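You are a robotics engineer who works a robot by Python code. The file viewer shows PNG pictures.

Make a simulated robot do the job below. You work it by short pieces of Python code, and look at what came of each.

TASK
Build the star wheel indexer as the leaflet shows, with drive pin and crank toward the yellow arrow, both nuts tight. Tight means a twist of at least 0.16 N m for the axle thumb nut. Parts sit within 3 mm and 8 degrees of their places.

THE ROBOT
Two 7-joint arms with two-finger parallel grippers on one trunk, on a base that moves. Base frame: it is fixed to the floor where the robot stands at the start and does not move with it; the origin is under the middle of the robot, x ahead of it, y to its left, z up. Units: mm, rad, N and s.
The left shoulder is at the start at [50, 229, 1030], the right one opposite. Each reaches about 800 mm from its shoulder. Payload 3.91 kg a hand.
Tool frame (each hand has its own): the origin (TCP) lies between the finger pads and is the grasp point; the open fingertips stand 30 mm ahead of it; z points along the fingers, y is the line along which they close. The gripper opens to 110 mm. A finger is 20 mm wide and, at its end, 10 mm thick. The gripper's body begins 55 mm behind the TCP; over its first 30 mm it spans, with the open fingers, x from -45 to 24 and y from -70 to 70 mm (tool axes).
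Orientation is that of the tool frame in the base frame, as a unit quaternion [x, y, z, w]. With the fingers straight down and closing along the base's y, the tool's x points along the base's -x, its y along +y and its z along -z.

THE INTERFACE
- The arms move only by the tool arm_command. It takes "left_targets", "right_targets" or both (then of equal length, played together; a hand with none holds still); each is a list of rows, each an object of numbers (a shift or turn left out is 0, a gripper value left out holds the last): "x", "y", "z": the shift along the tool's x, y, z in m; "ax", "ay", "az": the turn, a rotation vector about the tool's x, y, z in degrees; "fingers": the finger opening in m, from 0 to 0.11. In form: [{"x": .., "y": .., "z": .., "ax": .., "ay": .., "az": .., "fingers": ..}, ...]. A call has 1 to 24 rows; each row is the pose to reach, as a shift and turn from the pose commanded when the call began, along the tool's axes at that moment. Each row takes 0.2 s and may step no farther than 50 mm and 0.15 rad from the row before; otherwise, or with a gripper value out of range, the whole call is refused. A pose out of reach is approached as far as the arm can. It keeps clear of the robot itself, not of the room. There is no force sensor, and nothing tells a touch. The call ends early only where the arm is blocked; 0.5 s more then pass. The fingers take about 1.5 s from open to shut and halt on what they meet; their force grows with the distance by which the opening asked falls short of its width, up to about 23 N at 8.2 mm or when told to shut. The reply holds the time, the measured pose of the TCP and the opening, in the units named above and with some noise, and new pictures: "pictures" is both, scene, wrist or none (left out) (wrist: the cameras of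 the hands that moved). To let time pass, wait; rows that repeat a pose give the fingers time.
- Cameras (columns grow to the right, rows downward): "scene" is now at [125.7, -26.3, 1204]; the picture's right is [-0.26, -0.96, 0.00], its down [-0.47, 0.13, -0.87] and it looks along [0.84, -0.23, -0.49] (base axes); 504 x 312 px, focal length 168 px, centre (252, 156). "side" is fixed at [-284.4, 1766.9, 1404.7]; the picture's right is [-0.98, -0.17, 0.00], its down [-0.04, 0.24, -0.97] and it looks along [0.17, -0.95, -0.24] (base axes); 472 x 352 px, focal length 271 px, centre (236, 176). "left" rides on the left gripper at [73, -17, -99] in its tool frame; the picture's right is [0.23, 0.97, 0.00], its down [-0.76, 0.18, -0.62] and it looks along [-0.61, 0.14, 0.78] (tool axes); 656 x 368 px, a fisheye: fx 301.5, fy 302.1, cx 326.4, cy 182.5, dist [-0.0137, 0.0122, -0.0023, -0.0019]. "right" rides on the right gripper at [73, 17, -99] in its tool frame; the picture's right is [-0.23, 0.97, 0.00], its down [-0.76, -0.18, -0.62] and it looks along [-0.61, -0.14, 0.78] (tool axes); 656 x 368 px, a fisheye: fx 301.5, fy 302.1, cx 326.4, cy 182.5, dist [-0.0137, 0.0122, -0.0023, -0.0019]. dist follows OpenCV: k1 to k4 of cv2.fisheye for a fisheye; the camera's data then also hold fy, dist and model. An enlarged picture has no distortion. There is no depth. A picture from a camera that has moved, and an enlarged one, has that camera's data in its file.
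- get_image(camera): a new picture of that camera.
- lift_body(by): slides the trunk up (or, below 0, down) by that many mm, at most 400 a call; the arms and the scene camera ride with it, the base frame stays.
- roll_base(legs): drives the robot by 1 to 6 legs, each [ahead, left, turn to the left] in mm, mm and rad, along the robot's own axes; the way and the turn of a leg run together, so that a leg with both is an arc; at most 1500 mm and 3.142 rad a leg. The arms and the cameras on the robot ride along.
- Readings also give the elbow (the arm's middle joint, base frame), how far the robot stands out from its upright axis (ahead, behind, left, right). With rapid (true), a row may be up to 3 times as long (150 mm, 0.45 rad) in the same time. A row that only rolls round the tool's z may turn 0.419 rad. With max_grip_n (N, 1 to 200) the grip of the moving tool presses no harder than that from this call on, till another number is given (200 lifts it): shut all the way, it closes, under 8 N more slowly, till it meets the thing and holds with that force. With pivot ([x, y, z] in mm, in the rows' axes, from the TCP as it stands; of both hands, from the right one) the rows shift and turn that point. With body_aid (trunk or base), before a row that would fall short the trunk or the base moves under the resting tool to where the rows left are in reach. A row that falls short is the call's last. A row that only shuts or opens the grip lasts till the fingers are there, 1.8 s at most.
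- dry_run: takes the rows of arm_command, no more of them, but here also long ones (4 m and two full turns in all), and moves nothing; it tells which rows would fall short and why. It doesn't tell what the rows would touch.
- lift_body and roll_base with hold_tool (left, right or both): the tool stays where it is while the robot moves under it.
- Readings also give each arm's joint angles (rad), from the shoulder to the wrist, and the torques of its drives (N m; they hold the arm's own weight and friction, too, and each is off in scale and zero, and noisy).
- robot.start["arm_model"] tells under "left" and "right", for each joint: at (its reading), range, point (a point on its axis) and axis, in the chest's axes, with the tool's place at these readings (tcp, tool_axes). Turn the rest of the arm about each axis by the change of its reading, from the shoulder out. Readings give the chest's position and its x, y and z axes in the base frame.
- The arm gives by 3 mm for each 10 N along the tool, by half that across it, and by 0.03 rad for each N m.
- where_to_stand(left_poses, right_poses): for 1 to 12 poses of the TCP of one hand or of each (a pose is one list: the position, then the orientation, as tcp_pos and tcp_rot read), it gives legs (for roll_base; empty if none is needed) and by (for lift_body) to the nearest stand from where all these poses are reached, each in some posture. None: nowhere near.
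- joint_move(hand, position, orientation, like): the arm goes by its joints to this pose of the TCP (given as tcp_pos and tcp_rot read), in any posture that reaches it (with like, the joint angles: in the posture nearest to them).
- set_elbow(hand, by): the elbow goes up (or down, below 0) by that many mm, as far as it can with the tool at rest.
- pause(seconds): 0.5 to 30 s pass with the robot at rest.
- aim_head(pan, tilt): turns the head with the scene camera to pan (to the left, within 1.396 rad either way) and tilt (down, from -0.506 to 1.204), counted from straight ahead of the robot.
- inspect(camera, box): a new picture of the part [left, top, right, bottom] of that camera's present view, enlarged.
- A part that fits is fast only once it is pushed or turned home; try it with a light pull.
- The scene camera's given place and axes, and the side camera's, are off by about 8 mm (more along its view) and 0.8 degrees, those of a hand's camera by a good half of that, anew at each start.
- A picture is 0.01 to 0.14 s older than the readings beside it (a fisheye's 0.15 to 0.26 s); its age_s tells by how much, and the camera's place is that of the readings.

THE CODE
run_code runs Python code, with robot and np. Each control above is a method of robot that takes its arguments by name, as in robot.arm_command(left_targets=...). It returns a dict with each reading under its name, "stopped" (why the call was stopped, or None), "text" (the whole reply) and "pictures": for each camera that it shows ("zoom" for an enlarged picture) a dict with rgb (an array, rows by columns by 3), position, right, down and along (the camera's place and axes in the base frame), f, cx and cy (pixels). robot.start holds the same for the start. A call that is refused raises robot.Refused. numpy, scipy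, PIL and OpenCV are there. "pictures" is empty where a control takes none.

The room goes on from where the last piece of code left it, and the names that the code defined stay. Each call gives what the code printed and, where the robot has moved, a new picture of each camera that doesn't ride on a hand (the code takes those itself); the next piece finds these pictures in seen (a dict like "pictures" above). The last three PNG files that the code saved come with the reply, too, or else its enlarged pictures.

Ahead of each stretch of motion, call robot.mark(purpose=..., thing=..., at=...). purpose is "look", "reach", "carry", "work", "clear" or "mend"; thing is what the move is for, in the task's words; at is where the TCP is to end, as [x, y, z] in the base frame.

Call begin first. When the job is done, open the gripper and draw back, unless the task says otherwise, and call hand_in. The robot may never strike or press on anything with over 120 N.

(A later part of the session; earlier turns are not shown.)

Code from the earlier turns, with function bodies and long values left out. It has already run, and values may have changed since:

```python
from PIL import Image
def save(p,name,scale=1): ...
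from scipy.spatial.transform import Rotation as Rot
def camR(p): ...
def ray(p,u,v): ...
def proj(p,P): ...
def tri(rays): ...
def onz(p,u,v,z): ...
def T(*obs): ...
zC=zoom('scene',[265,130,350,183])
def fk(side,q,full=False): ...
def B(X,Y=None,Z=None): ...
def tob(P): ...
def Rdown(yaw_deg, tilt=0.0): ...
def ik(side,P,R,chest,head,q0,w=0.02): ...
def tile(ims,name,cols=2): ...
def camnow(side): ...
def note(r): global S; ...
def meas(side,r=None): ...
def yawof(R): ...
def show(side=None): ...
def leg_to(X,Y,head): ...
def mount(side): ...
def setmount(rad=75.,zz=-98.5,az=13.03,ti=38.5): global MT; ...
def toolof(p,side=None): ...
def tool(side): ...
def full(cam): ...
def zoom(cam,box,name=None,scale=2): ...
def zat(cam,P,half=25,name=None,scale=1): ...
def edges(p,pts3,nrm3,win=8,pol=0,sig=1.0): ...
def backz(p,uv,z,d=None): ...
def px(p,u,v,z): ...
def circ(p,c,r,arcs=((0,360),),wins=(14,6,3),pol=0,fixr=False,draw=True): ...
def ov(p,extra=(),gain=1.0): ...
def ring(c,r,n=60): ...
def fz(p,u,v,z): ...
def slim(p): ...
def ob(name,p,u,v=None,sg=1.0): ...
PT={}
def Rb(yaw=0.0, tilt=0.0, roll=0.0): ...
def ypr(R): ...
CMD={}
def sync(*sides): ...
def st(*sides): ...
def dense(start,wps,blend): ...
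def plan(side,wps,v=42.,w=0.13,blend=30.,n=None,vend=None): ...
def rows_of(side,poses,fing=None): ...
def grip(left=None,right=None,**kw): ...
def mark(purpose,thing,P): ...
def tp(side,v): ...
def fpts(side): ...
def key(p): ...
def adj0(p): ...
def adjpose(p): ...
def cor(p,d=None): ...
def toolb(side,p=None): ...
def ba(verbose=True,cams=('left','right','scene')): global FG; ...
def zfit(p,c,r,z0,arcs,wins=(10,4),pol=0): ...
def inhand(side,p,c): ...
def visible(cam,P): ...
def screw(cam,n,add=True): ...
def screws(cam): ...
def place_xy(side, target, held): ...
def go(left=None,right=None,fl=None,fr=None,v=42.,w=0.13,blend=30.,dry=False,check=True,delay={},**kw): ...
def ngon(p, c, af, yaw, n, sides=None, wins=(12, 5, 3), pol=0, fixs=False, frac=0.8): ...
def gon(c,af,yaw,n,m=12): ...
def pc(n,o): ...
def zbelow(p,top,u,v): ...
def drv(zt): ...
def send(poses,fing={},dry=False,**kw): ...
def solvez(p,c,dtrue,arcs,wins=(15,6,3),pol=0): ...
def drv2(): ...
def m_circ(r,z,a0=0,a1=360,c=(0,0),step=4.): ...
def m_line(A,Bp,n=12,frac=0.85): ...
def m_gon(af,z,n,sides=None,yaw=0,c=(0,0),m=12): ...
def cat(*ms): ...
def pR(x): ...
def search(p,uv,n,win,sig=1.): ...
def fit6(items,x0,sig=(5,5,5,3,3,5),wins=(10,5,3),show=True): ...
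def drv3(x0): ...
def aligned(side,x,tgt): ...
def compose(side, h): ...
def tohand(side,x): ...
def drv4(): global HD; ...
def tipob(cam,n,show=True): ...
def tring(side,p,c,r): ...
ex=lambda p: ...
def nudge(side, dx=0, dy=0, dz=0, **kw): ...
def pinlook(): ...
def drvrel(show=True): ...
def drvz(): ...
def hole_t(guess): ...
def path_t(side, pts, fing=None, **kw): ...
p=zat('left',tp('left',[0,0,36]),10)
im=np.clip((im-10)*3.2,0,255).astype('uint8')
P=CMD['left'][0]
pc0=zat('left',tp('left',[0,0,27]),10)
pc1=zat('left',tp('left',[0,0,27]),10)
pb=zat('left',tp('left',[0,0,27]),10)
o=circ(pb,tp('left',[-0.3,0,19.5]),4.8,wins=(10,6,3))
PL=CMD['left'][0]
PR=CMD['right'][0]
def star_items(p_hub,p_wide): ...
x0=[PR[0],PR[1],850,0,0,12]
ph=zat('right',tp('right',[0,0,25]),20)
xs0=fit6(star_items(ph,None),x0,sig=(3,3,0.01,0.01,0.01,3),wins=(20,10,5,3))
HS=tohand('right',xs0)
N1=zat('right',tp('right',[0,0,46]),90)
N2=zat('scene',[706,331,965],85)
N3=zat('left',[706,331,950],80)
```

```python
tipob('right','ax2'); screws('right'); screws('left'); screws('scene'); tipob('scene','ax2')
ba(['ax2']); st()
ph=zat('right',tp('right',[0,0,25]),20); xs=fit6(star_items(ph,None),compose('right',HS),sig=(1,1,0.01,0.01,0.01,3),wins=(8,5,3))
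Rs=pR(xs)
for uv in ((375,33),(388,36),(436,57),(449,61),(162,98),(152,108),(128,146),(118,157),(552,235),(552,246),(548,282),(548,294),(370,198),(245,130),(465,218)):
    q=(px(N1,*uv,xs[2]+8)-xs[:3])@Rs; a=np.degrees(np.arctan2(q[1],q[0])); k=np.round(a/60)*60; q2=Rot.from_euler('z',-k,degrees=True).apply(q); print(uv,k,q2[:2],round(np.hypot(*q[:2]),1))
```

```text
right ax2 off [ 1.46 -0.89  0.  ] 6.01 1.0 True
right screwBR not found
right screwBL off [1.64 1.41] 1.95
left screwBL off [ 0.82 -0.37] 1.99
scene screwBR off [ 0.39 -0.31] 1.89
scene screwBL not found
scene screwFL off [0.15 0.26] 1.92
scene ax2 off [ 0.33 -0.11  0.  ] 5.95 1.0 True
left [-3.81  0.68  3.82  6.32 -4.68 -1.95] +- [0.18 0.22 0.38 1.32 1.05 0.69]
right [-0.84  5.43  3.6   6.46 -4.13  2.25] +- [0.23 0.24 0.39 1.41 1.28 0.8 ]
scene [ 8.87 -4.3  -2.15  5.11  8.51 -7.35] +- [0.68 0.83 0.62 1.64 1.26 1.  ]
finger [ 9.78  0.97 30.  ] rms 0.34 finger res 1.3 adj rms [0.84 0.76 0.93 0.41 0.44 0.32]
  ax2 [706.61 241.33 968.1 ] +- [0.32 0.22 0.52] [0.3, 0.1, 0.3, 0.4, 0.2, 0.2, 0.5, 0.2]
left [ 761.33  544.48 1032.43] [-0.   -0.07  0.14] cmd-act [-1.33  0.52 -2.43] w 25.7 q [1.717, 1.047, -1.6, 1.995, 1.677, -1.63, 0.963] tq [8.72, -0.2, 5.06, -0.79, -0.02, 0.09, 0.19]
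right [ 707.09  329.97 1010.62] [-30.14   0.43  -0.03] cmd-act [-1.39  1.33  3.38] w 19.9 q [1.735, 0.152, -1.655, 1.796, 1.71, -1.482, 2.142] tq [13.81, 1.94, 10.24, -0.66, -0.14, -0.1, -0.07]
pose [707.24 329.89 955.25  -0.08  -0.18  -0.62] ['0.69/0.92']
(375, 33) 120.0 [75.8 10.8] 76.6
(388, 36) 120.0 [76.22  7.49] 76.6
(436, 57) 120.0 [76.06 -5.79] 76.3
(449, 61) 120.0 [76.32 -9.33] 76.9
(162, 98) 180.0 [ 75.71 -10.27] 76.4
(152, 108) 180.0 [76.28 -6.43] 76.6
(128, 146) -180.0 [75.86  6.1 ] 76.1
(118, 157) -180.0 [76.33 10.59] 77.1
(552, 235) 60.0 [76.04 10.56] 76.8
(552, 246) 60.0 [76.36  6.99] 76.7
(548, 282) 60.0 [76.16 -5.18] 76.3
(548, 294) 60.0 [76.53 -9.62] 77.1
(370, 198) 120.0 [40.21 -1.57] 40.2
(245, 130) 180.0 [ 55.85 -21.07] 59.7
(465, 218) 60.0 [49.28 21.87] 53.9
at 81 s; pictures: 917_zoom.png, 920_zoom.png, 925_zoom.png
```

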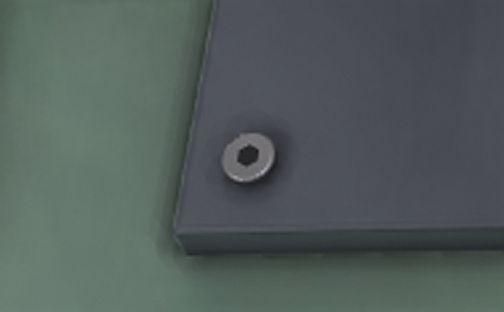

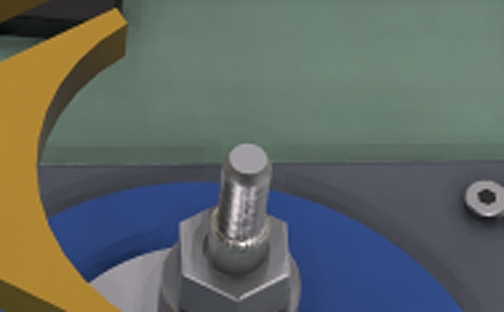

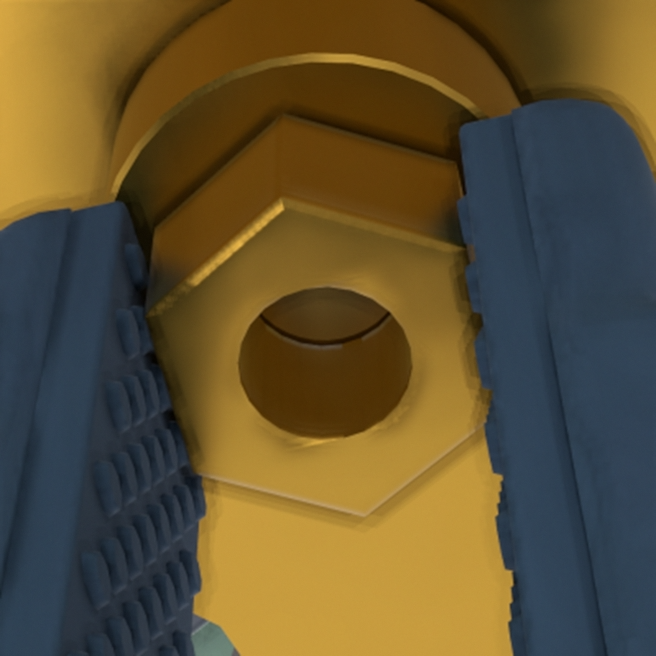

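```python
def rotm(m,deg):
    R=Rot.from_euler('z',deg,degrees=True).as_matrix(); return m[0]@R.T,m[1]@R.T
def m_star(q,x,ks=range(6),arcs=range(6),z=8,w=6.25,ra=34.8):
    cam=(q['position']-np.array(x[:3]))@pR(x); out=[]
    for k in ks:
        out+=[rotm(m_line([48,w,z],[76,w,z],10),60*k),rotm(m_line([48,-w,z],[76,-w,z],10),60*k),rotm(m_circ(w,z,100,260,c=(46.6,0),step=25),60*k),rotm(m_line([76.1,6.8,z],[76.1,9.8,z],3),60*k),rotm(m_line([76.1,-6.8,z],[76.1,-9.8,z],3),60*k)]
    for k in arcs: out.append(rotm(m_circ(ra,z,128,232,c=(90,0),step=6),60*k+30))
    return cat(*out)
def starfit(x0,left=False,wins=(8,4,2)):
    c=np.array(x0[:3])+[0,0,8]; N1=zat('right',c,90); N2=zat('scene',c,75)
    x=fit6([(N1,m_star(cor(N1),x0,(1,2,3,4),(0,1,2,3)))],x0,sig=(3,3,0.05,1,1,2),wins=wins)
    xs=fit6([(N2,m_star(cor(N2),x0))],x,sig=(3,3,0.05,.02,.02,2),wins=wins)
    ims=[ov(N1),ov(N2)]
    if left:
        N3=zat('left',c,80); xl=fit6([(N3,m_star(cor(N3),x0,(0,1,2),(5,0,1,2)))],x,sig=(3,3,0.05,.02,.02,2),wins=wins); ims.append(ov(N3))
    tile(ims,'a.png',3); return x,xs
x,xs=starfit(np.r_[xs[:5],0],True)
```

```text
pose [707.08 330.07 956.7   -0.16  -0.41  -0.11] ['0.37/0.92']
pose [707.61 330.58 956.7   -0.16  -0.41  -0.17] ['0.32/0.79']
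pose [706.84 331.78 959.24  -0.16  -0.41   0.22] ['0.33/0.80']
at 81 s; pictures: a.png
```

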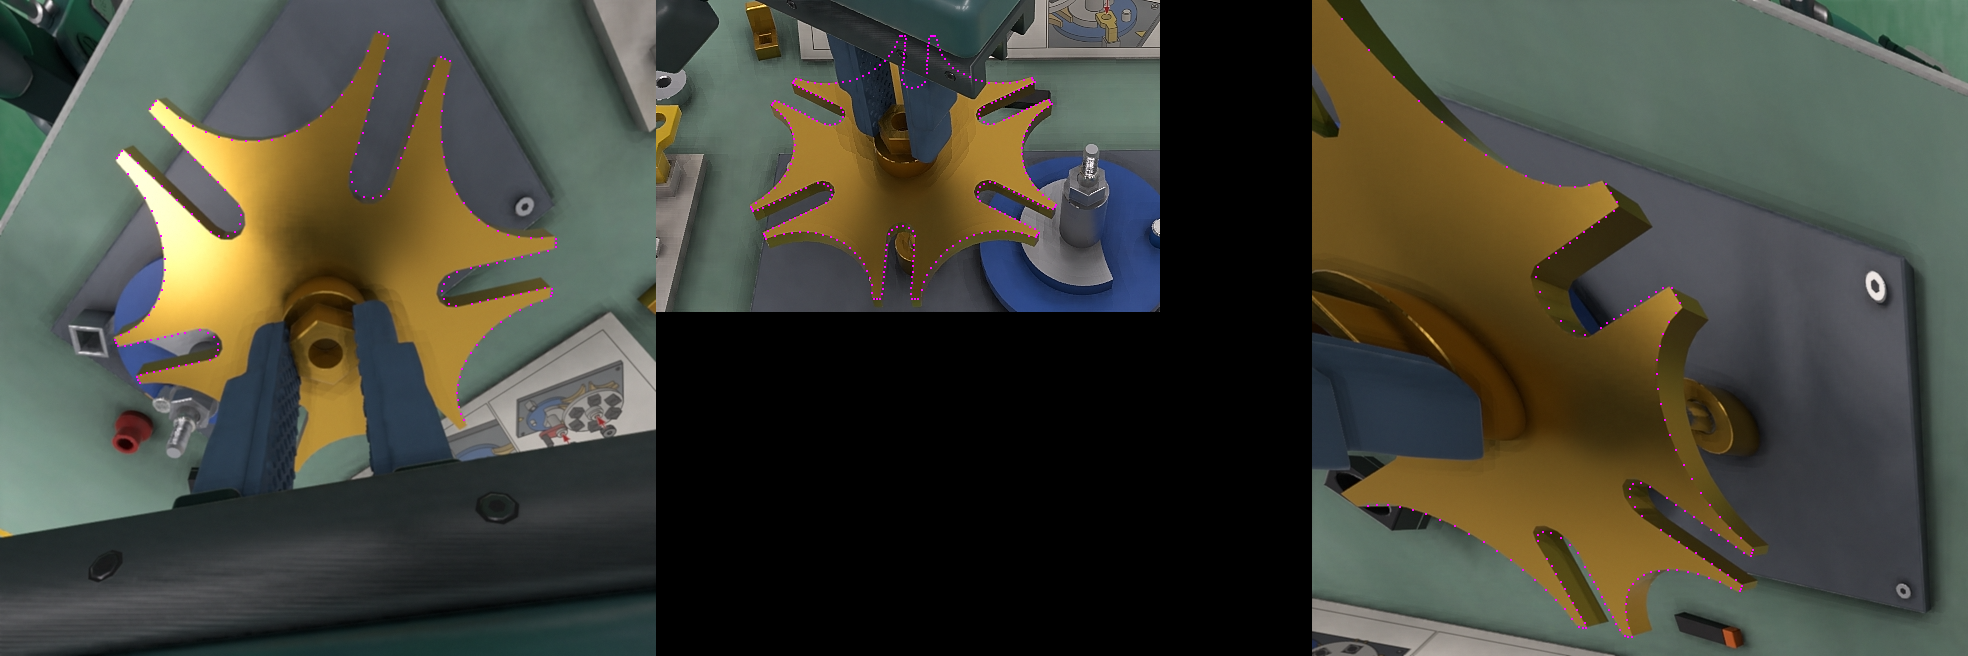

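```python
w=aligned('right',[706.95,330.45,957.3,-0.12,-0.35,-0.1],[705.7,331.28,953,0,0,0.45])
go(right=[w,(w[0]+[0,0,-17.5],None)],v=7,blend=2); st('right')
tipob('right','ax2'); screws('right'); screw('scene','screwBR'); screw('scene','screwFL'); ba(False); st('right')
x,xs=starfit([705.7,331.3,935.5,0,0,0.4],True)
```

```text
right [708.08 331.69 989.1 ] [-29.64  -0.09  -0.27] cmd-act [-3.29  0.31  3.11] w 19.9 q [1.693, 0.147, -1.686, 1.789, 1.672, -1.454, 2.131] tq [13.97, 1.72, 10.37, -0.45, -0.09, -0.06, -0.07]
right ax2 off [-0.15  1.58  0.  ] 5.87 1.0 True
right screwBR not found
right screwBL off [-0.31  0.14] 1.97
scene screwBR off [ 0.02 -0.11] 1.81
scene screwFL off [ 0.02 -0.02] 1.87
finger [ 9.78  0.96 30.  ] rms 0.34 finger res 1.3 adj rms [0.79 0.74 1.05 0.4  0.43 0.31]
right [707.97 331.47 989.86] [-29.65  -0.07  -0.28] cmd-act [-3.18  0.53  2.34] w 19.9 q [1.693, 0.147, -1.686, 1.789, 1.672, -1.454, 2.131] tq [13.97, 1.72, 10.37, -0.45, -0.09, -0.06, -0.07]
pose [707.45 331.56 935.89  -0.14   0.12   0.37] ['0.36/0.92']
pose [706.46 330.83 935.88  -0.14   0.12   0.38] ['0.25/0.78']
pose [706.33 331.46 935.89  -0.14   0.12   0.53] ['0.33/0.88']
at 82 s; pictures: scene, side, a.png
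```

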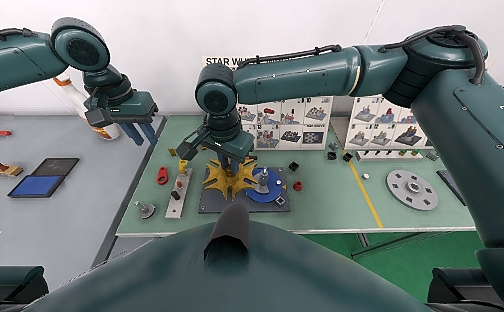

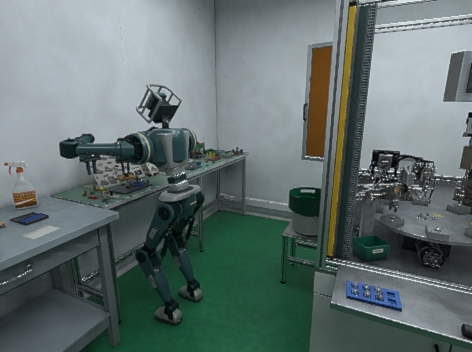

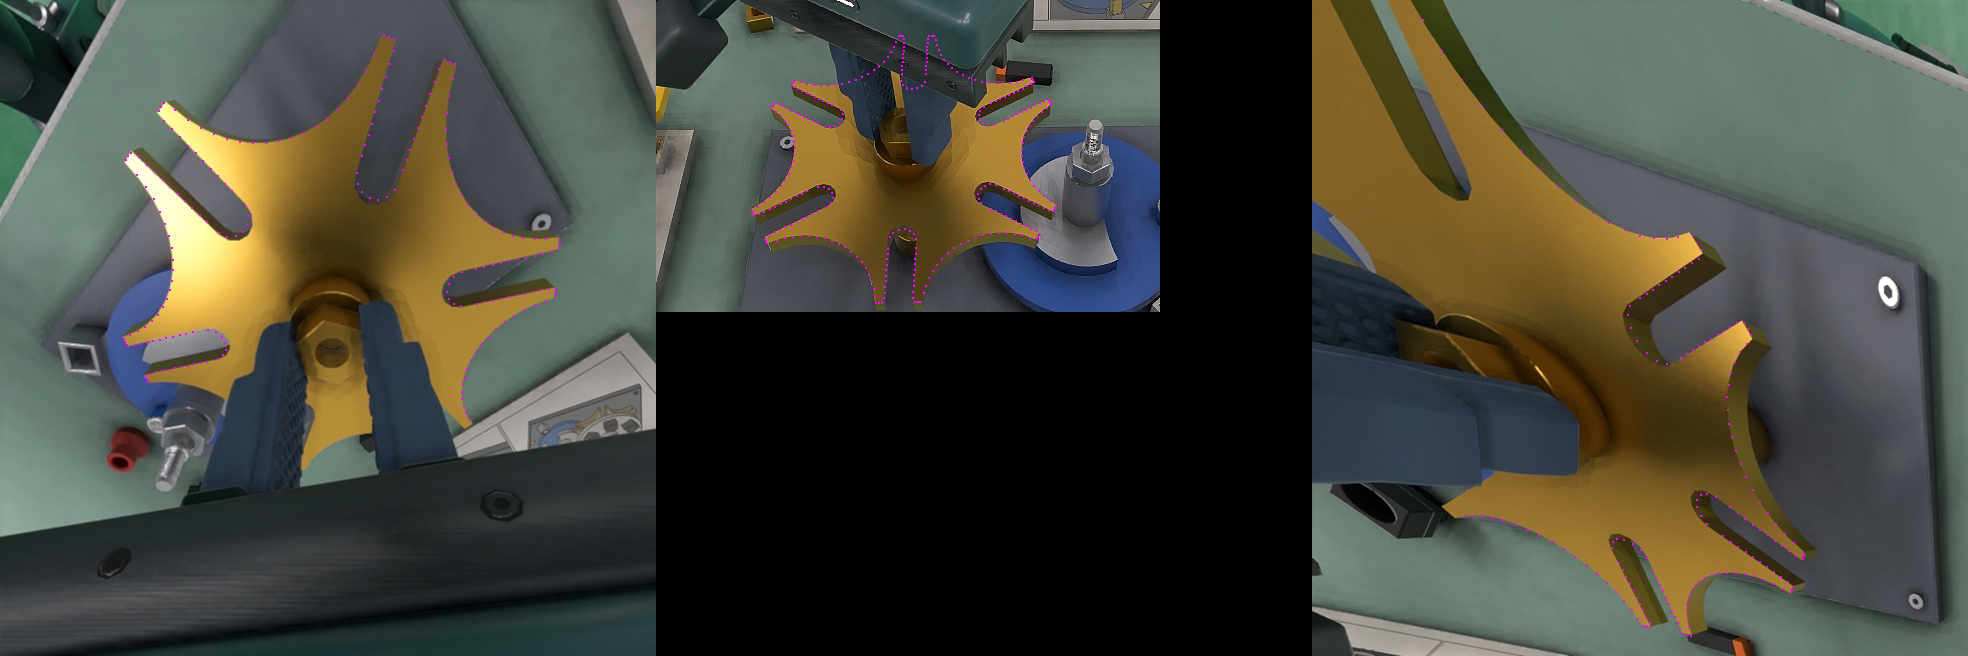

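```python
P=CMD['right'][0]; go(right=[(P+[-0.8,0.05,-1.5],None),(P+[-0.8,0.05,-6.5],None)],v=3,blend=0.5); st('right'); tipob('right','ax2'); screws('right'); ba(False); st('right')
x,xs=starfit([705.7,331.3,toolb('right')[0][2]-54,0,0,0.4],True)
```

```text
right [706.4  332.05 983.75] [-29.64  -0.01  -0.35] cmd-act [-2.41  0.    1.96] w 19.9 q [1.682, 0.141, -1.693, 1.787, 1.662, -1.447, 2.136] tq [13.71, 0.98, 10.15, -0.46, -0.21, 0.12, -0.12]
right ax2 off [-0.28 -0.22  0.  ] 5.96 1.0 True
right screwBR not found
right screwBL not found
finger [ 9.78  0.96 30.  ] rms 0.34 finger res 1.3 adj rms [0.79 0.73 1.03 0.4  0.42 0.31]
right [706.62 332.16 983.73] [-29.63  -0.01  -0.35] cmd-act [-2.63 -0.1   1.97] w 19.9 q [1.682, 0.141, -1.693, 1.787, 1.662, -1.447, 2.136] tq [13.71, 0.98, 10.15, -0.46, -0.21, 0.12, -0.12]
pose [706.08 332.19 929.74  -0.18   0.16   0.39] ['0.35/0.92']
pose [705.94 331.58 929.74  -0.18   0.16   0.36] ['0.25/0.79']
pose [705.17 332.18 929.74  -0.18   0.16   0.51] ['0.32/0.92']
at 83 s; pictures: scene, side, a.png
```

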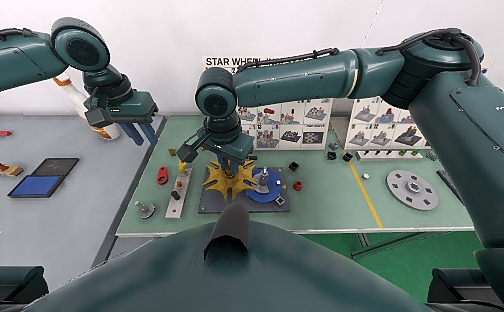

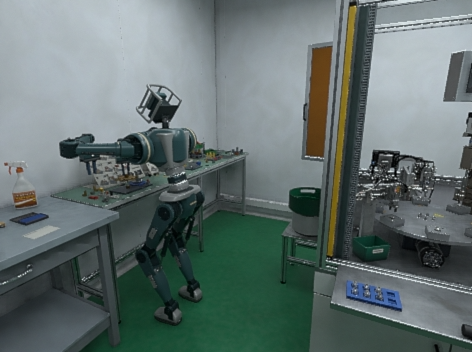

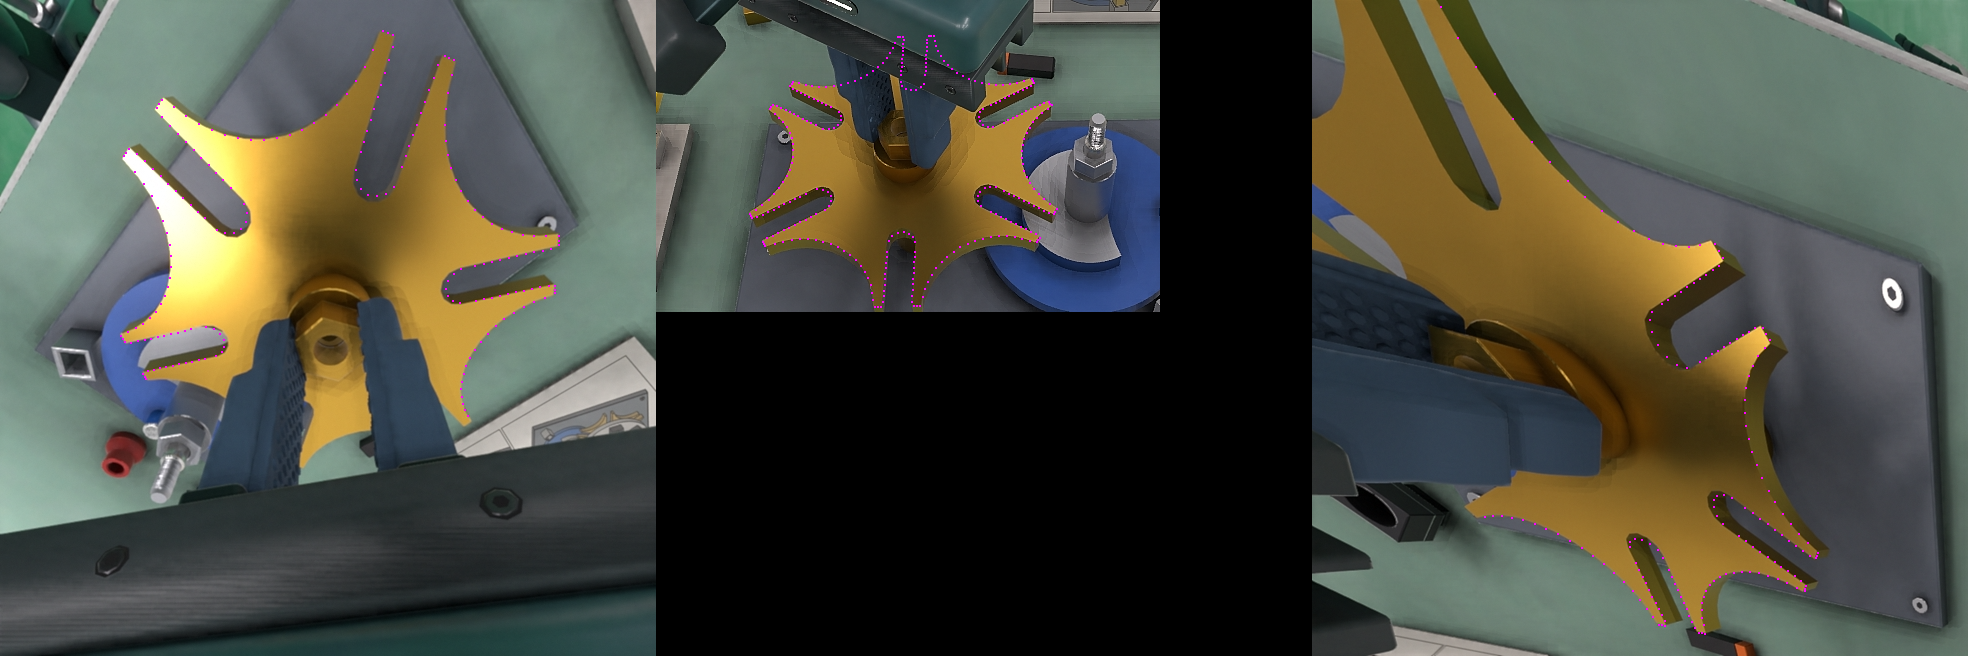

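```python
P=CMD['right'][0]; go(right=[(P+[0,-0.3,-36],None)],v=10); st('right')
x,xs=starfit([705.7,331.3,toolb('right')[0][2]-54,0,0,0.4],False)
O1=zat('scene',[706,270,895],40); xd=fit6([(O1,m_circ(34,19,215,290))],[706.5,241.3,872.2,0,0,-89.8],sig=(1,1,.02,.02,.02,.02),wins=(3,2))
O2=zat('right',[700,275,895],35)
tile([np.asarray(Image.fromarray(ov(O1)).resize((1008,624),Image.LANCZOS)),O2],'b.png')
```

```text
right [706.73 331.52 947.82] [-29.68  -0.17  -0.11] cmd-act [-2.74  0.23  1.89] w 19.9 q [1.641, 0.14, -1.759, 1.789, 1.602, -1.381, 2.142] tq [13.51, 2.29, 9.17, 0.04, -0.2, -0.52, -0.17]
pose [706.22 331.83 893.82   0.04   0.09   0.36] ['0.34/0.91']
pose [705.3  330.82 893.82   0.04   0.1    0.35] ['0.22/0.74']
pose [706.28 241.46 872.2   -0.    -0.   -89.8 ] ['0.10/0.84']
at 85 s; pictures: scene, side, a.png
```

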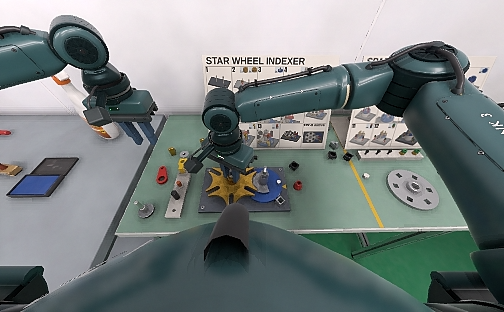

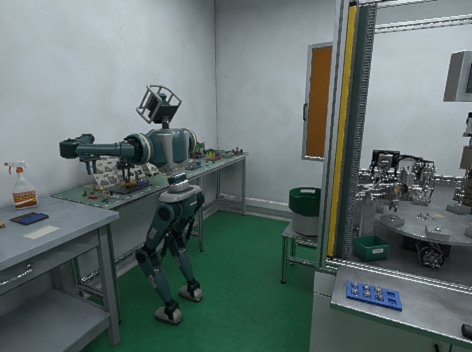

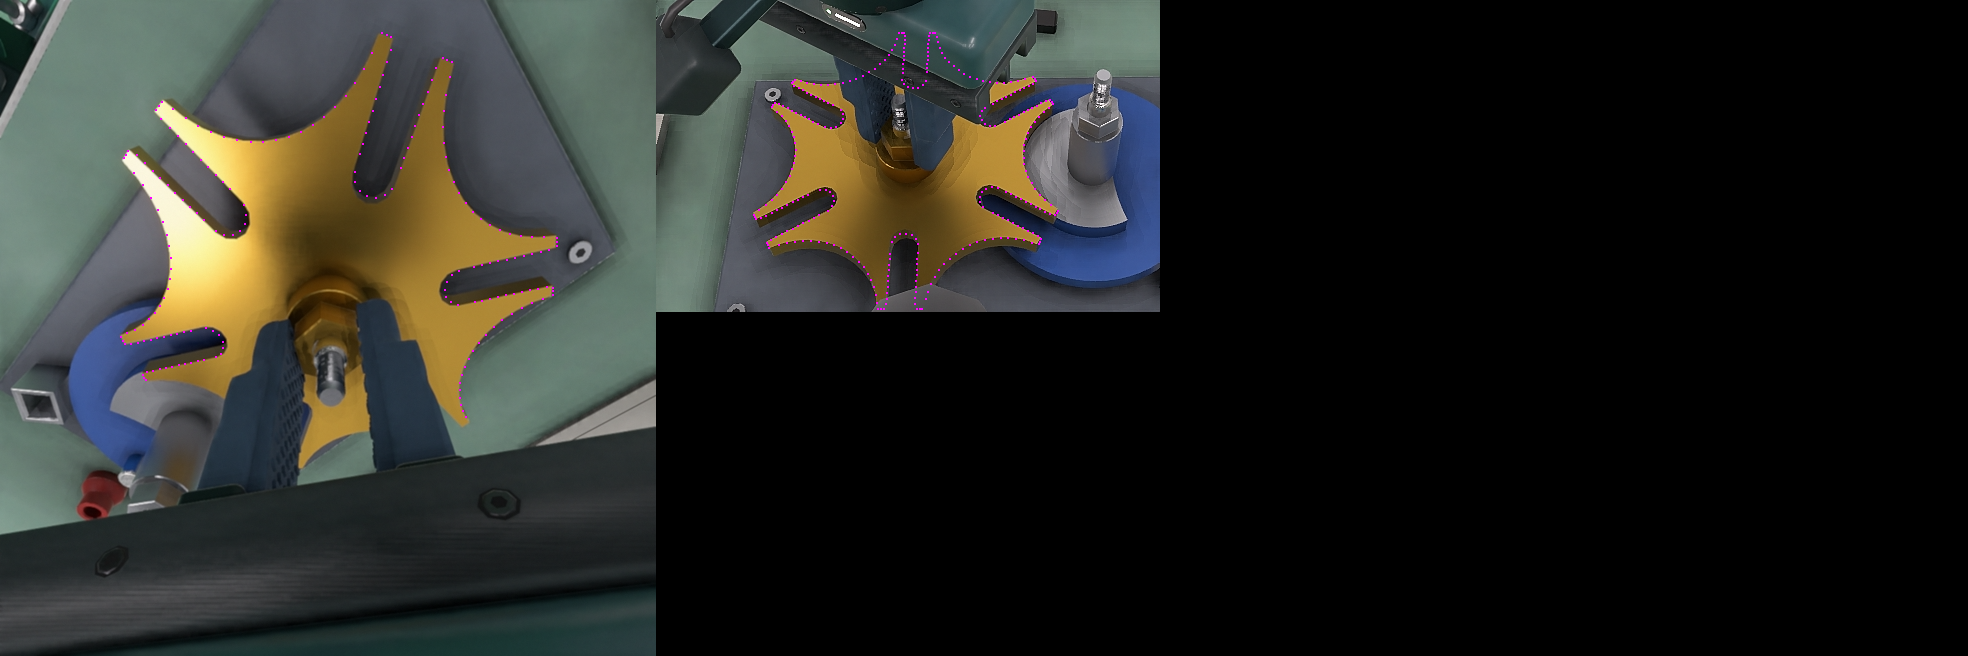

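```python
P,R=CMD['right']; R2=Rot.from_euler('z',0.15,degrees=True).as_matrix()@R
z0=toolb('right')[0][2]
go(right=[(P+[0.3,0.35,-1.5],R2),(P+[0.3,0.35,-6.5],None)],v=3,blend=0.5); st('right'); z1=toolb('right')[0][2]
if z0-z1>5.2:
    go(right=[(CMD['right'][0]+[0,0,-7.5],None)],v=4); st('right')
x,xs=starfit([705.7,331.3,toolb('right')[0][2]-54,0,0,0.4],False)
```

```text
right [706.23 331.43 940.41] [-29.05  -0.33  -0.04] cmd-act [-1.94  0.67  2.8 ] w 19.9 q [1.628, 0.138, -1.766, 1.784, 1.592, -1.372, 2.131] tq [13.83, 0.49, 10.1, -0.49, -0.14, -0.17, -0.06]
right [706.5  331.77 936.23] [-29.09  -0.13  -0.1 ] cmd-act [-2.22  0.33 -0.52] w 19.9 q [1.618, 0.134, -1.775, 1.778, 1.58, -1.367, 2.131] tq [11.82, 0.15, 8.0, -0.52, -0.34, 0.01, -0.14]
pose [706.04 332.05 882.23   0.03   0.05   0.94] ['0.34/0.91']
pose [705.68 331.04 882.23   0.03   0.05   0.83] ['0.27/0.73']
at 87 s; pictures: scene, side, a.png
```

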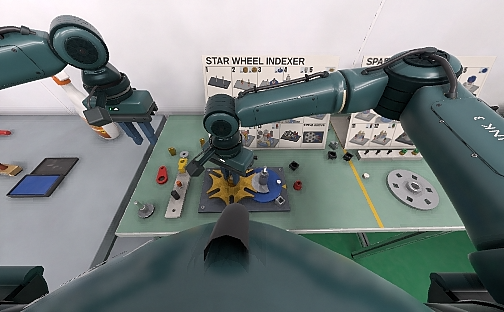

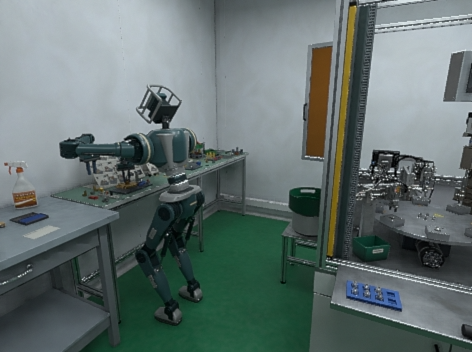

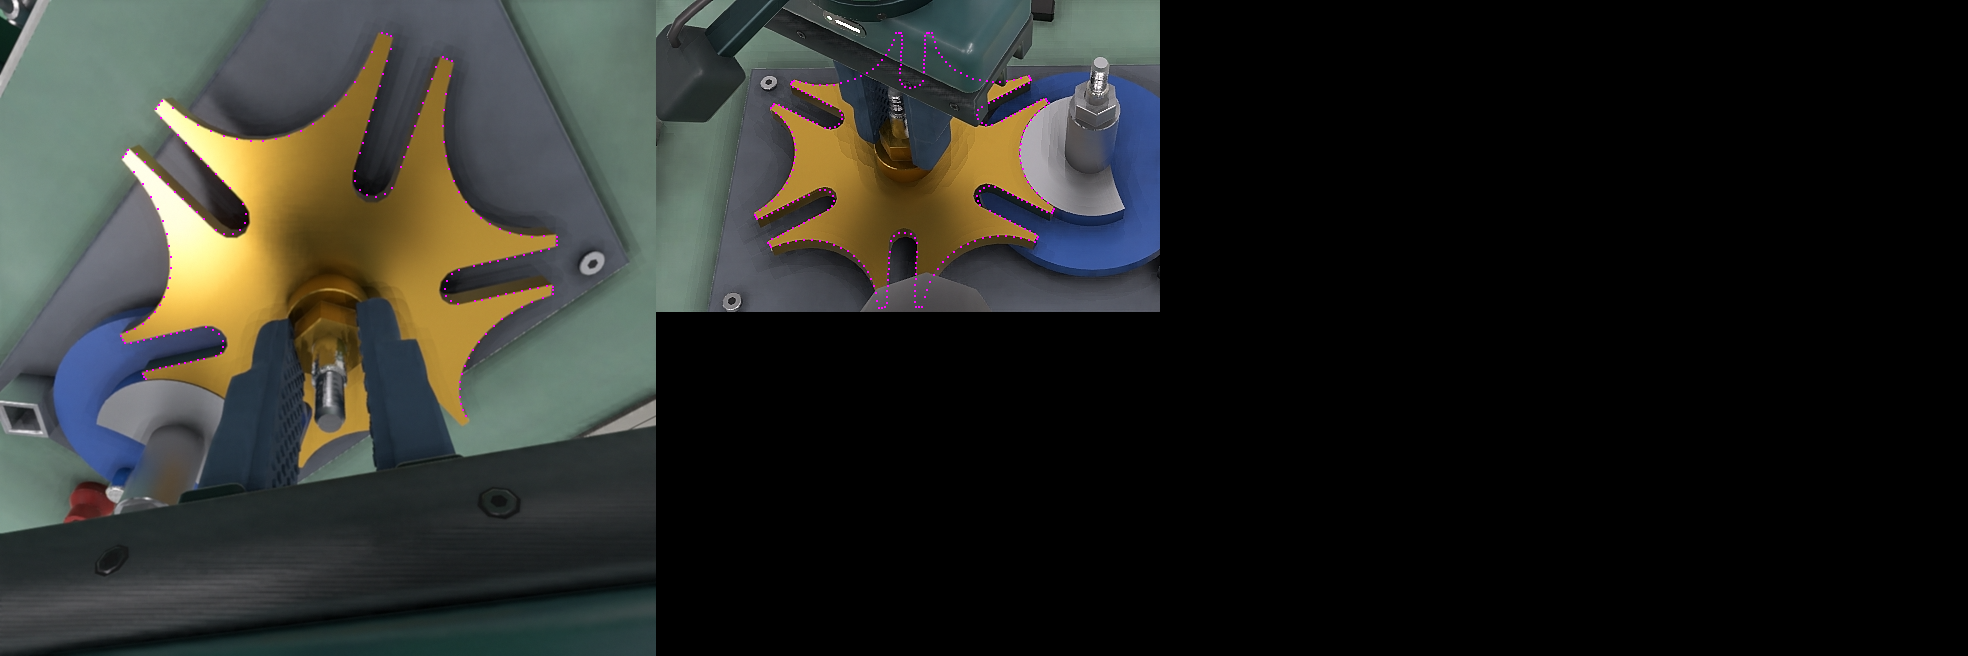

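```python
mark('clear','star wheel',[706,331,1020]); grip(right=50)
Q1=zat('scene',[700,-215,862],55,'a.png',2)
c=px(zC,758/3,553/3,870); print(c)
for u,v in ((627,498),(836,518),(972,620),(887,710),(655,687),(532,578)):
    q=px(zC,u/3,v/3,858)-c; print(np.degrees(np.arctan2(q[1],q[0])).round(1),np.hypot(*q[:2]).round(1))
```

```text
[ 702.35 -220.35  870.  ]
19.9 48.5
-39.9 48.5
-99.6 48.4
-159.5 48.0
140.4 48.1
80.6 48.1
at 88 s; pictures: scene, side, a.png
```

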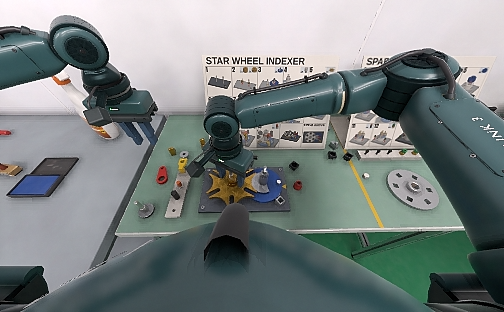

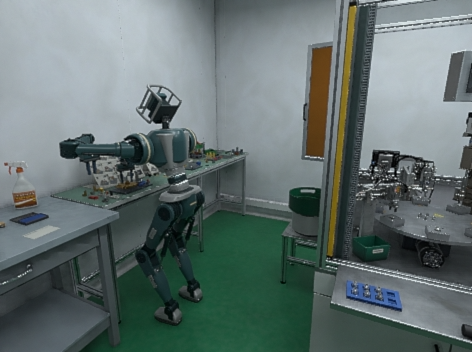

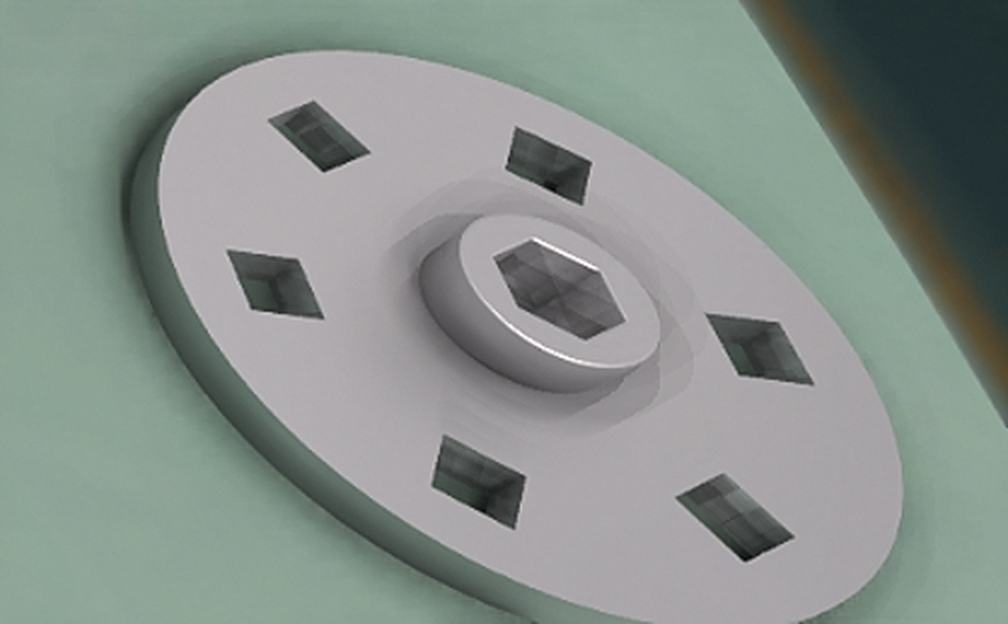

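```python
ob('dial',zC,758/3,553/3); ob('dial',Q1,280,144.5); screws('scene'); ba(['dial'])
dc=PT['dial']; sync('right'); P=CMD['right'][0]
mark('reach','dial plate',[dc[0],dc[1],915])
go(right=[([P[0],P[1],1025],Rb(-29)),([700,100,1030],Rb(-20)),([dc[0],dc[1],1000],Rb(-10)),([dc[0],dc[1],916],Rb(-10))],blend=45); st()
R1=zat('right',dc,30); R2=zat('right',dc-[0,0,12],85); tile([R1,R2],'a.png')
Q2=zat('scene',[706,290,890],80,'b.png',2)
```

```text
scene screwBR off [-0.1  -0.06] 1.82
scene screwBL off [-0.09  0.05] 1.86
scene screwFL off [-0.08  0.02] 1.9
left [-3.83  0.65  3.86  6.23 -4.59 -1.96] +- [0.18 0.21 0.38 1.29 1.04 0.69]
right [-0.79  5.45  3.57  6.51 -4.41  2.14] +- [0.22 0.23 0.39 1.38 1.23 0.78]
scene [ 8.93 -4.18 -2.02  5.25  8.39 -7.37] +- [0.65 0.8  0.59 1.58 1.22 0.93]
finger [ 9.78  0.97 30.  ] rms 0.33 finger res 1.3 adj rms [0.78 0.72 1.01 0.39 0.42 0.3 ]
  dial [ 699.92 -219.42  871.5 ] +- [1.06 1.07 1.22] [0.1, 0.0]
left [ 761.1   542.72 1030.8 ] [-0.13 -0.01  0.2 ] cmd-act [-1.1   2.28 -0.8 ] w 25.7 q [1.712, 1.047, -1.604, 1.997, 1.67, -1.625, 0.963] tq [9.13, -0.21, 5.41, -1.21, 0.03, -0.04, 0.17]
right [ 697.23 -219.41  916.26] [-9.91 -0.16 -0.04] cmd-act [ 2.7  -0.01 -0.26] w 49.7 q [1.464, 1.578, -1.7, 1.749, 1.529, -1.342, 0.333] tq [5.83, 1.99, 7.6, 0.47, -0.08, -0.18, -0.08]
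at 92 s; pictures: scene, side, a.png, b.png
```

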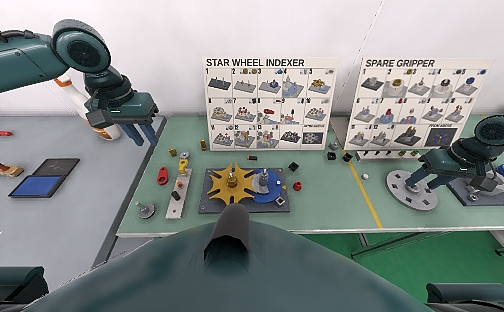

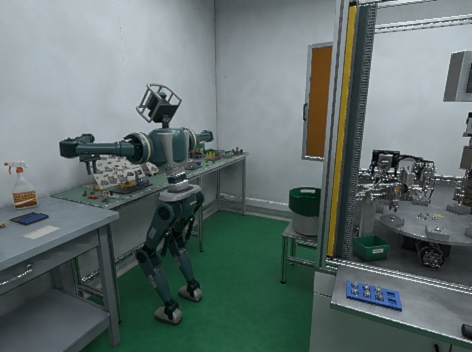

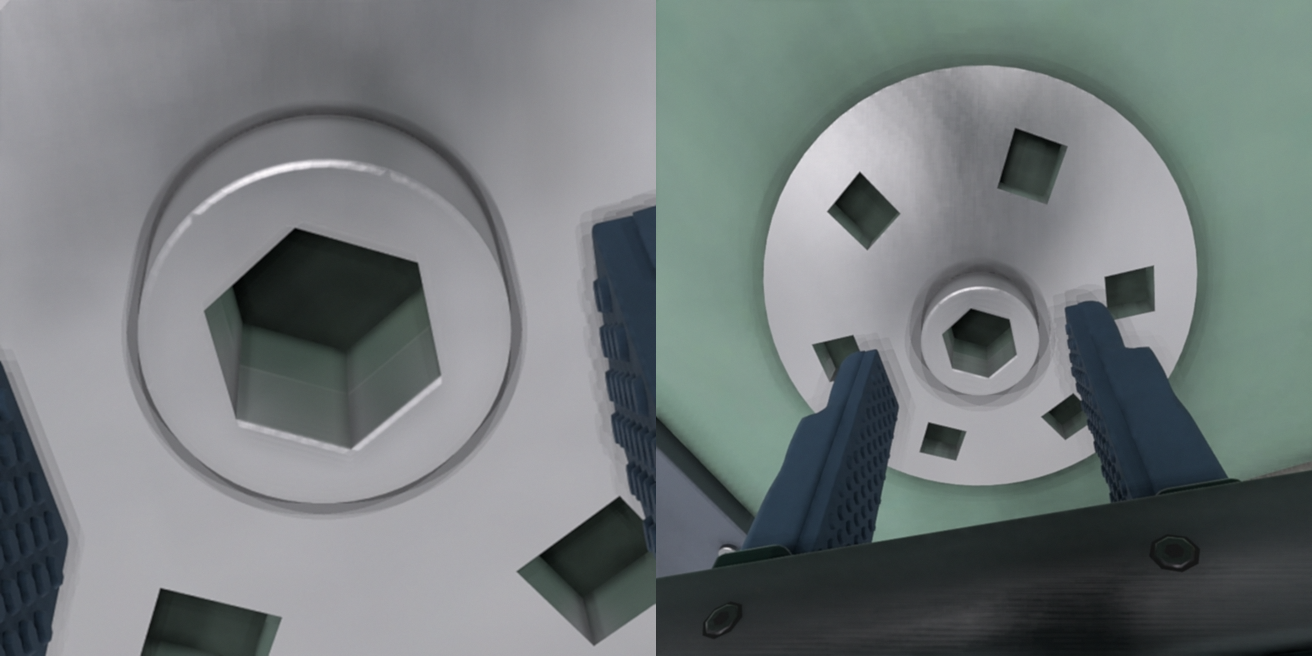

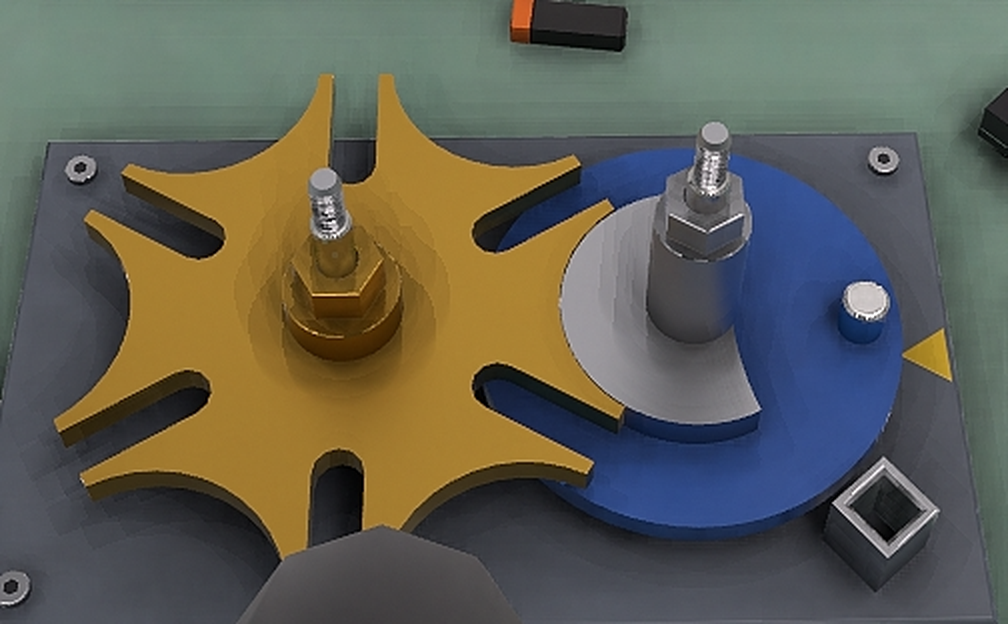

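```python
o=ngon(R1,px(R1,323,340,870),20.6,20.3,6); pc('hex',o); ob('dial',R1,o['uv']); ba(['dial'])
for zt in (870,):
    o=ngon(R1,px(R1,323,340,zt),20.6,20.3,6); pc('hex',o); hc=o['c']
oh=circ(R1,hc,17.2,arcs=((-100,80),)); pc('hub',oh)
od=circ(R2,[*hc[:2],858],70,arcs=((60,300),)); pc('disc',od)
cs=[]
for k in range(6):
    a=np.radians(20.3+60*k); o=ngon(R2,[od['c'][0]+48.3*np.cos(a),od['c'][1]+48.3*np.sin(a),858],14,20.3+60*k,4,wins=(6,3)); d=o['c']-od['c']; pc('sq%d r=%.2f a=%.2f'%(k,np.hypot(*d[:2]),np.degrees(np.arctan2(d[1],d[0]))%60),o)
xsn=fit6([(Q2,m_star(cor(Q2),[705.7,331.3,882.2,0,0,.6]))],[705.7,331.3,882.2,0,0,.6],sig=(1,1,.01,.01,.01,2),wins=(5,3,2))
tile([ov(R1),ov(R2)],'a.png')
```

```text
hex [ 700.47 -219.57  870.  ] d=20.89 yaw=20.32 mad=0.01 inl=1.00
left [-3.83  0.65  3.86  6.24 -4.6  -1.94] +- [0.18 0.21 0.38 1.29 1.04 0.67]
right [-0.79  5.45  3.58  6.53 -4.4   2.16] +- [0.22 0.23 0.39 1.37 1.22 0.77]
scene [ 8.92 -4.18 -2.02  5.25  8.41 -7.33] +- [0.65 0.8  0.56 1.58 1.2  0.87]
finger [ 9.78  0.96 30.  ] rms 0.33 finger res 1.3 adj rms [0.77 0.71 1.   0.38 0.41 0.3 ]
  dial [ 699.79 -219.31  871.55] +- [0.66 0.5  1.09] [0.1, 0.1, 0.0]
hex [ 700.5  -219.59  870.  ] d=20.89 yaw=20.32 mad=0.01 inl=1.00
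hub [ 700.5 -219.6  870. ] d=36.23  mad=0.01 inl=1.00
disc [ 700.54 -219.59  858.  ] d=137.01  mad=0.02 inl=0.91
sq0 r=48.41 a=20.30 [ 745.95 -202.8   858.  ] d=14.60 yaw=20.38 mad=0.02 inl=0.77
sq1 r=48.39 a=20.31 [ 708.69 -171.89  858.  ] d=14.71 yaw=80.38 mad=0.01 inl=0.92
sq2 r=48.39 a=20.28 [ 663.32 -188.66  858.  ] d=14.72 yaw=140.32 mad=0.01 inl=1.00
sq3 r=48.36 a=20.30 [ 655.19 -236.36  858.  ] d=14.67 yaw=200.33 mad=0.03 inl=1.00
sq4 r=48.37 a=20.36 [ 692.44 -267.27  858.  ] d=14.73 yaw=260.17 mad=0.01 inl=0.62
sq5 r=48.41 a=20.36 [ 737.82 -250.47  858.  ] d=14.66 yaw=320.32 mad=0.01 inl=1.00
pose [705.62 331.15 882.2   -0.     0.     0.92] ['0.22/0.84']
at 92 s; pictures: a.png
```

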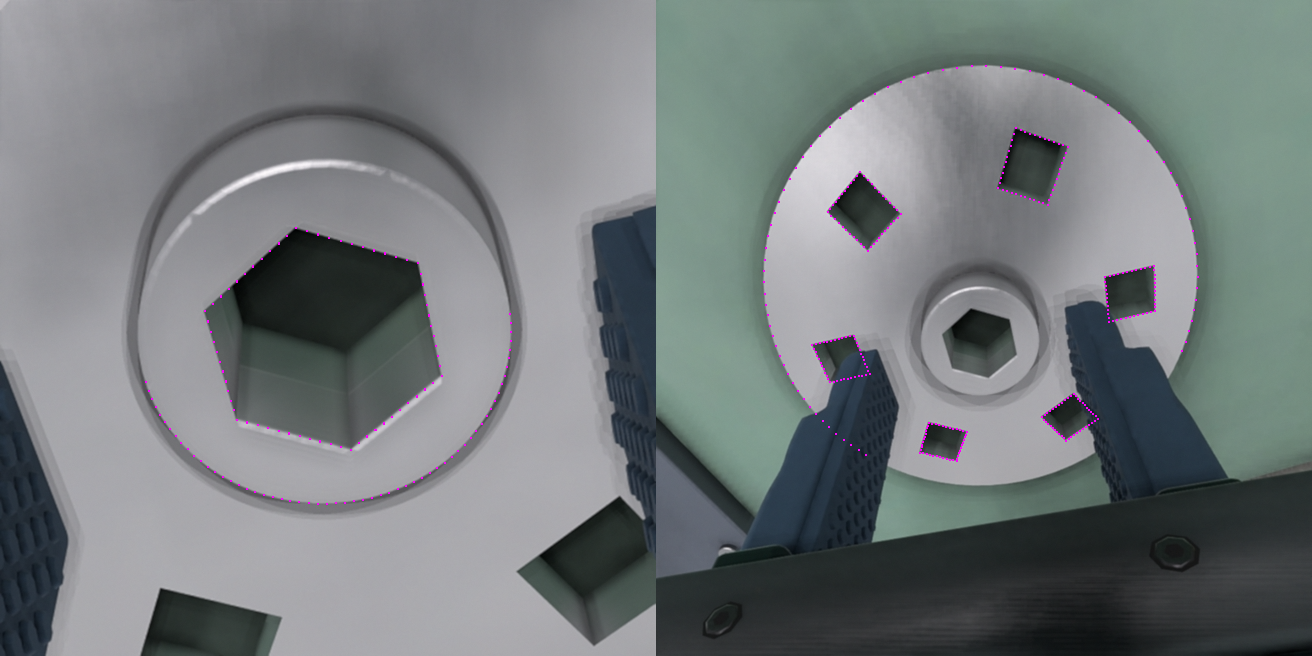

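```python
def m_dial(ks=range(6),rim=(0,360),hexa=True):
    out=[rotm(m_gon(14.58,8,4,c=(48,0),m=7),60*k) for k in ks]
    if rim: out.append(m_circ(68,8,*rim,step=5))
    if hexa: out.append(m_gon(20.7,20,6,m=7))
    return cat(*out)
xy=place_xy('right',[699.9,-219.35],[0,0,0])
go(right=[([*xy,905],None),([*xy,890.6],None)],v=10,blend=4); grip(right=0); st('right')
P,R=toolb('right'); p=zat('right',tp('right',[0,0,32]),85); x=fit6([(p,m_dial((0,2,3),(40,280)))],[P[0],P[1],851.2,0,0,20.3],sig=(3,3,3,1,1,2),wins=(8,4,2)); HDL=tohand('right',x); print(HDL[0],x[5]-ypr(R)[0])
yaw_t=ypr(CMD['right'][1])[0]+0.9-x[5]
mark('carry','dial plate',[705.7,331.3,965])
go(right=[([xy[0],xy[1],1030],Rb(-12)),([706,331.3,1030],Rb(yaw_t)),([706,331.3,963],Rb(yaw_t))],blend=40,v=40); st('right')
def dialfit(x0,wins=(14,8,4,2),left=False):
    global HDL
    c=np.array(x0[:3])+[0,0,8]; p=zat('right',c,85); x=fit6([(p,m_dial((0,2,3),(40,280)))],x0,sig=(3,3,3,1,1,2),wins=wins); HDL=tohand('right',x); print(' in hand',HDL[0])
    p2=zat('scene',c,70); xs=fit6([(p2,m_dial((1,2,3,4,5),(60,300),False))],x,sig=(3,3,1e-3,1e-3,1e-3,2),wins=(8,4,2)); ims=[ov(p),ov(p2)]
    tile(ims,'a.png',2); return x,xs
tipob('right','ax1'); tipob('right','ax2'); screws('right'); screws('scene'); ba(False); st('right'); x,xs=dialfit(compose('right',HDL))
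```

```text
right [ 700.12 -219.65  891.51] [-9.93 -0.03 -0.15] cmd-act [ 2.45  0.3  -0.91] w 35.2 q [1.417, 1.546, -1.728, 1.717, 1.518, -1.265, 0.339] tq [5.99, 2.17, 7.22, 0.48, -0.02, -0.15, -0.13]
pose [ 699.78 -219.61  852.18   -0.12   -0.     20.34] ['0.11/0.89']
[ 0.32  0.08 39.33] 30.264505097834167
right [703.43 332.6  962.95] [-29.68   0.15   0.02] cmd-act [ 2.57 -1.3   0.05] w 35.2 q [1.571, 0.147, -1.648, 1.799, 1.55, -1.496, 2.155] tq [12.89, 0.71, 8.94, 0.28, 0.02, -0.18, -0.17]
right ax1 off [ 0.23 -0.45  0.  ] 5.95 1.0 True
right screwBR not found
right screwBL off [ 0.22 -0.4 ] 1.98
scene screwBR off [-0.05 -0.1 ] 1.84
scene screwBL not found
scene screwFL off [-0.02 -0.01] 1.91
finger [ 9.78  0.97 30.  ] rms 0.33 finger res 1.2 adj rms [0.75 0.71 0.97 0.38 0.4  0.29]
right [703.3  332.91 962.85] [-29.67   0.13   0.04] cmd-act [ 2.7  -1.61  0.15] w 35.2 q [1.571, 0.147, -1.648, 1.799, 1.55, -1.496, 2.155] tq [12.89, 0.71, 8.94, 0.28, 0.02, -0.18, -0.17]
pose [703.21 333.08 923.71  -0.03  -0.21   0.57] ['0.09/0.87']
 in hand [ 0.24  0.07 39.13]
pose [703.37 332.56 923.71  -0.03  -0.21   0.66] ['0.07/0.94']
at 98 s; pictures: scene, side, a.png
```

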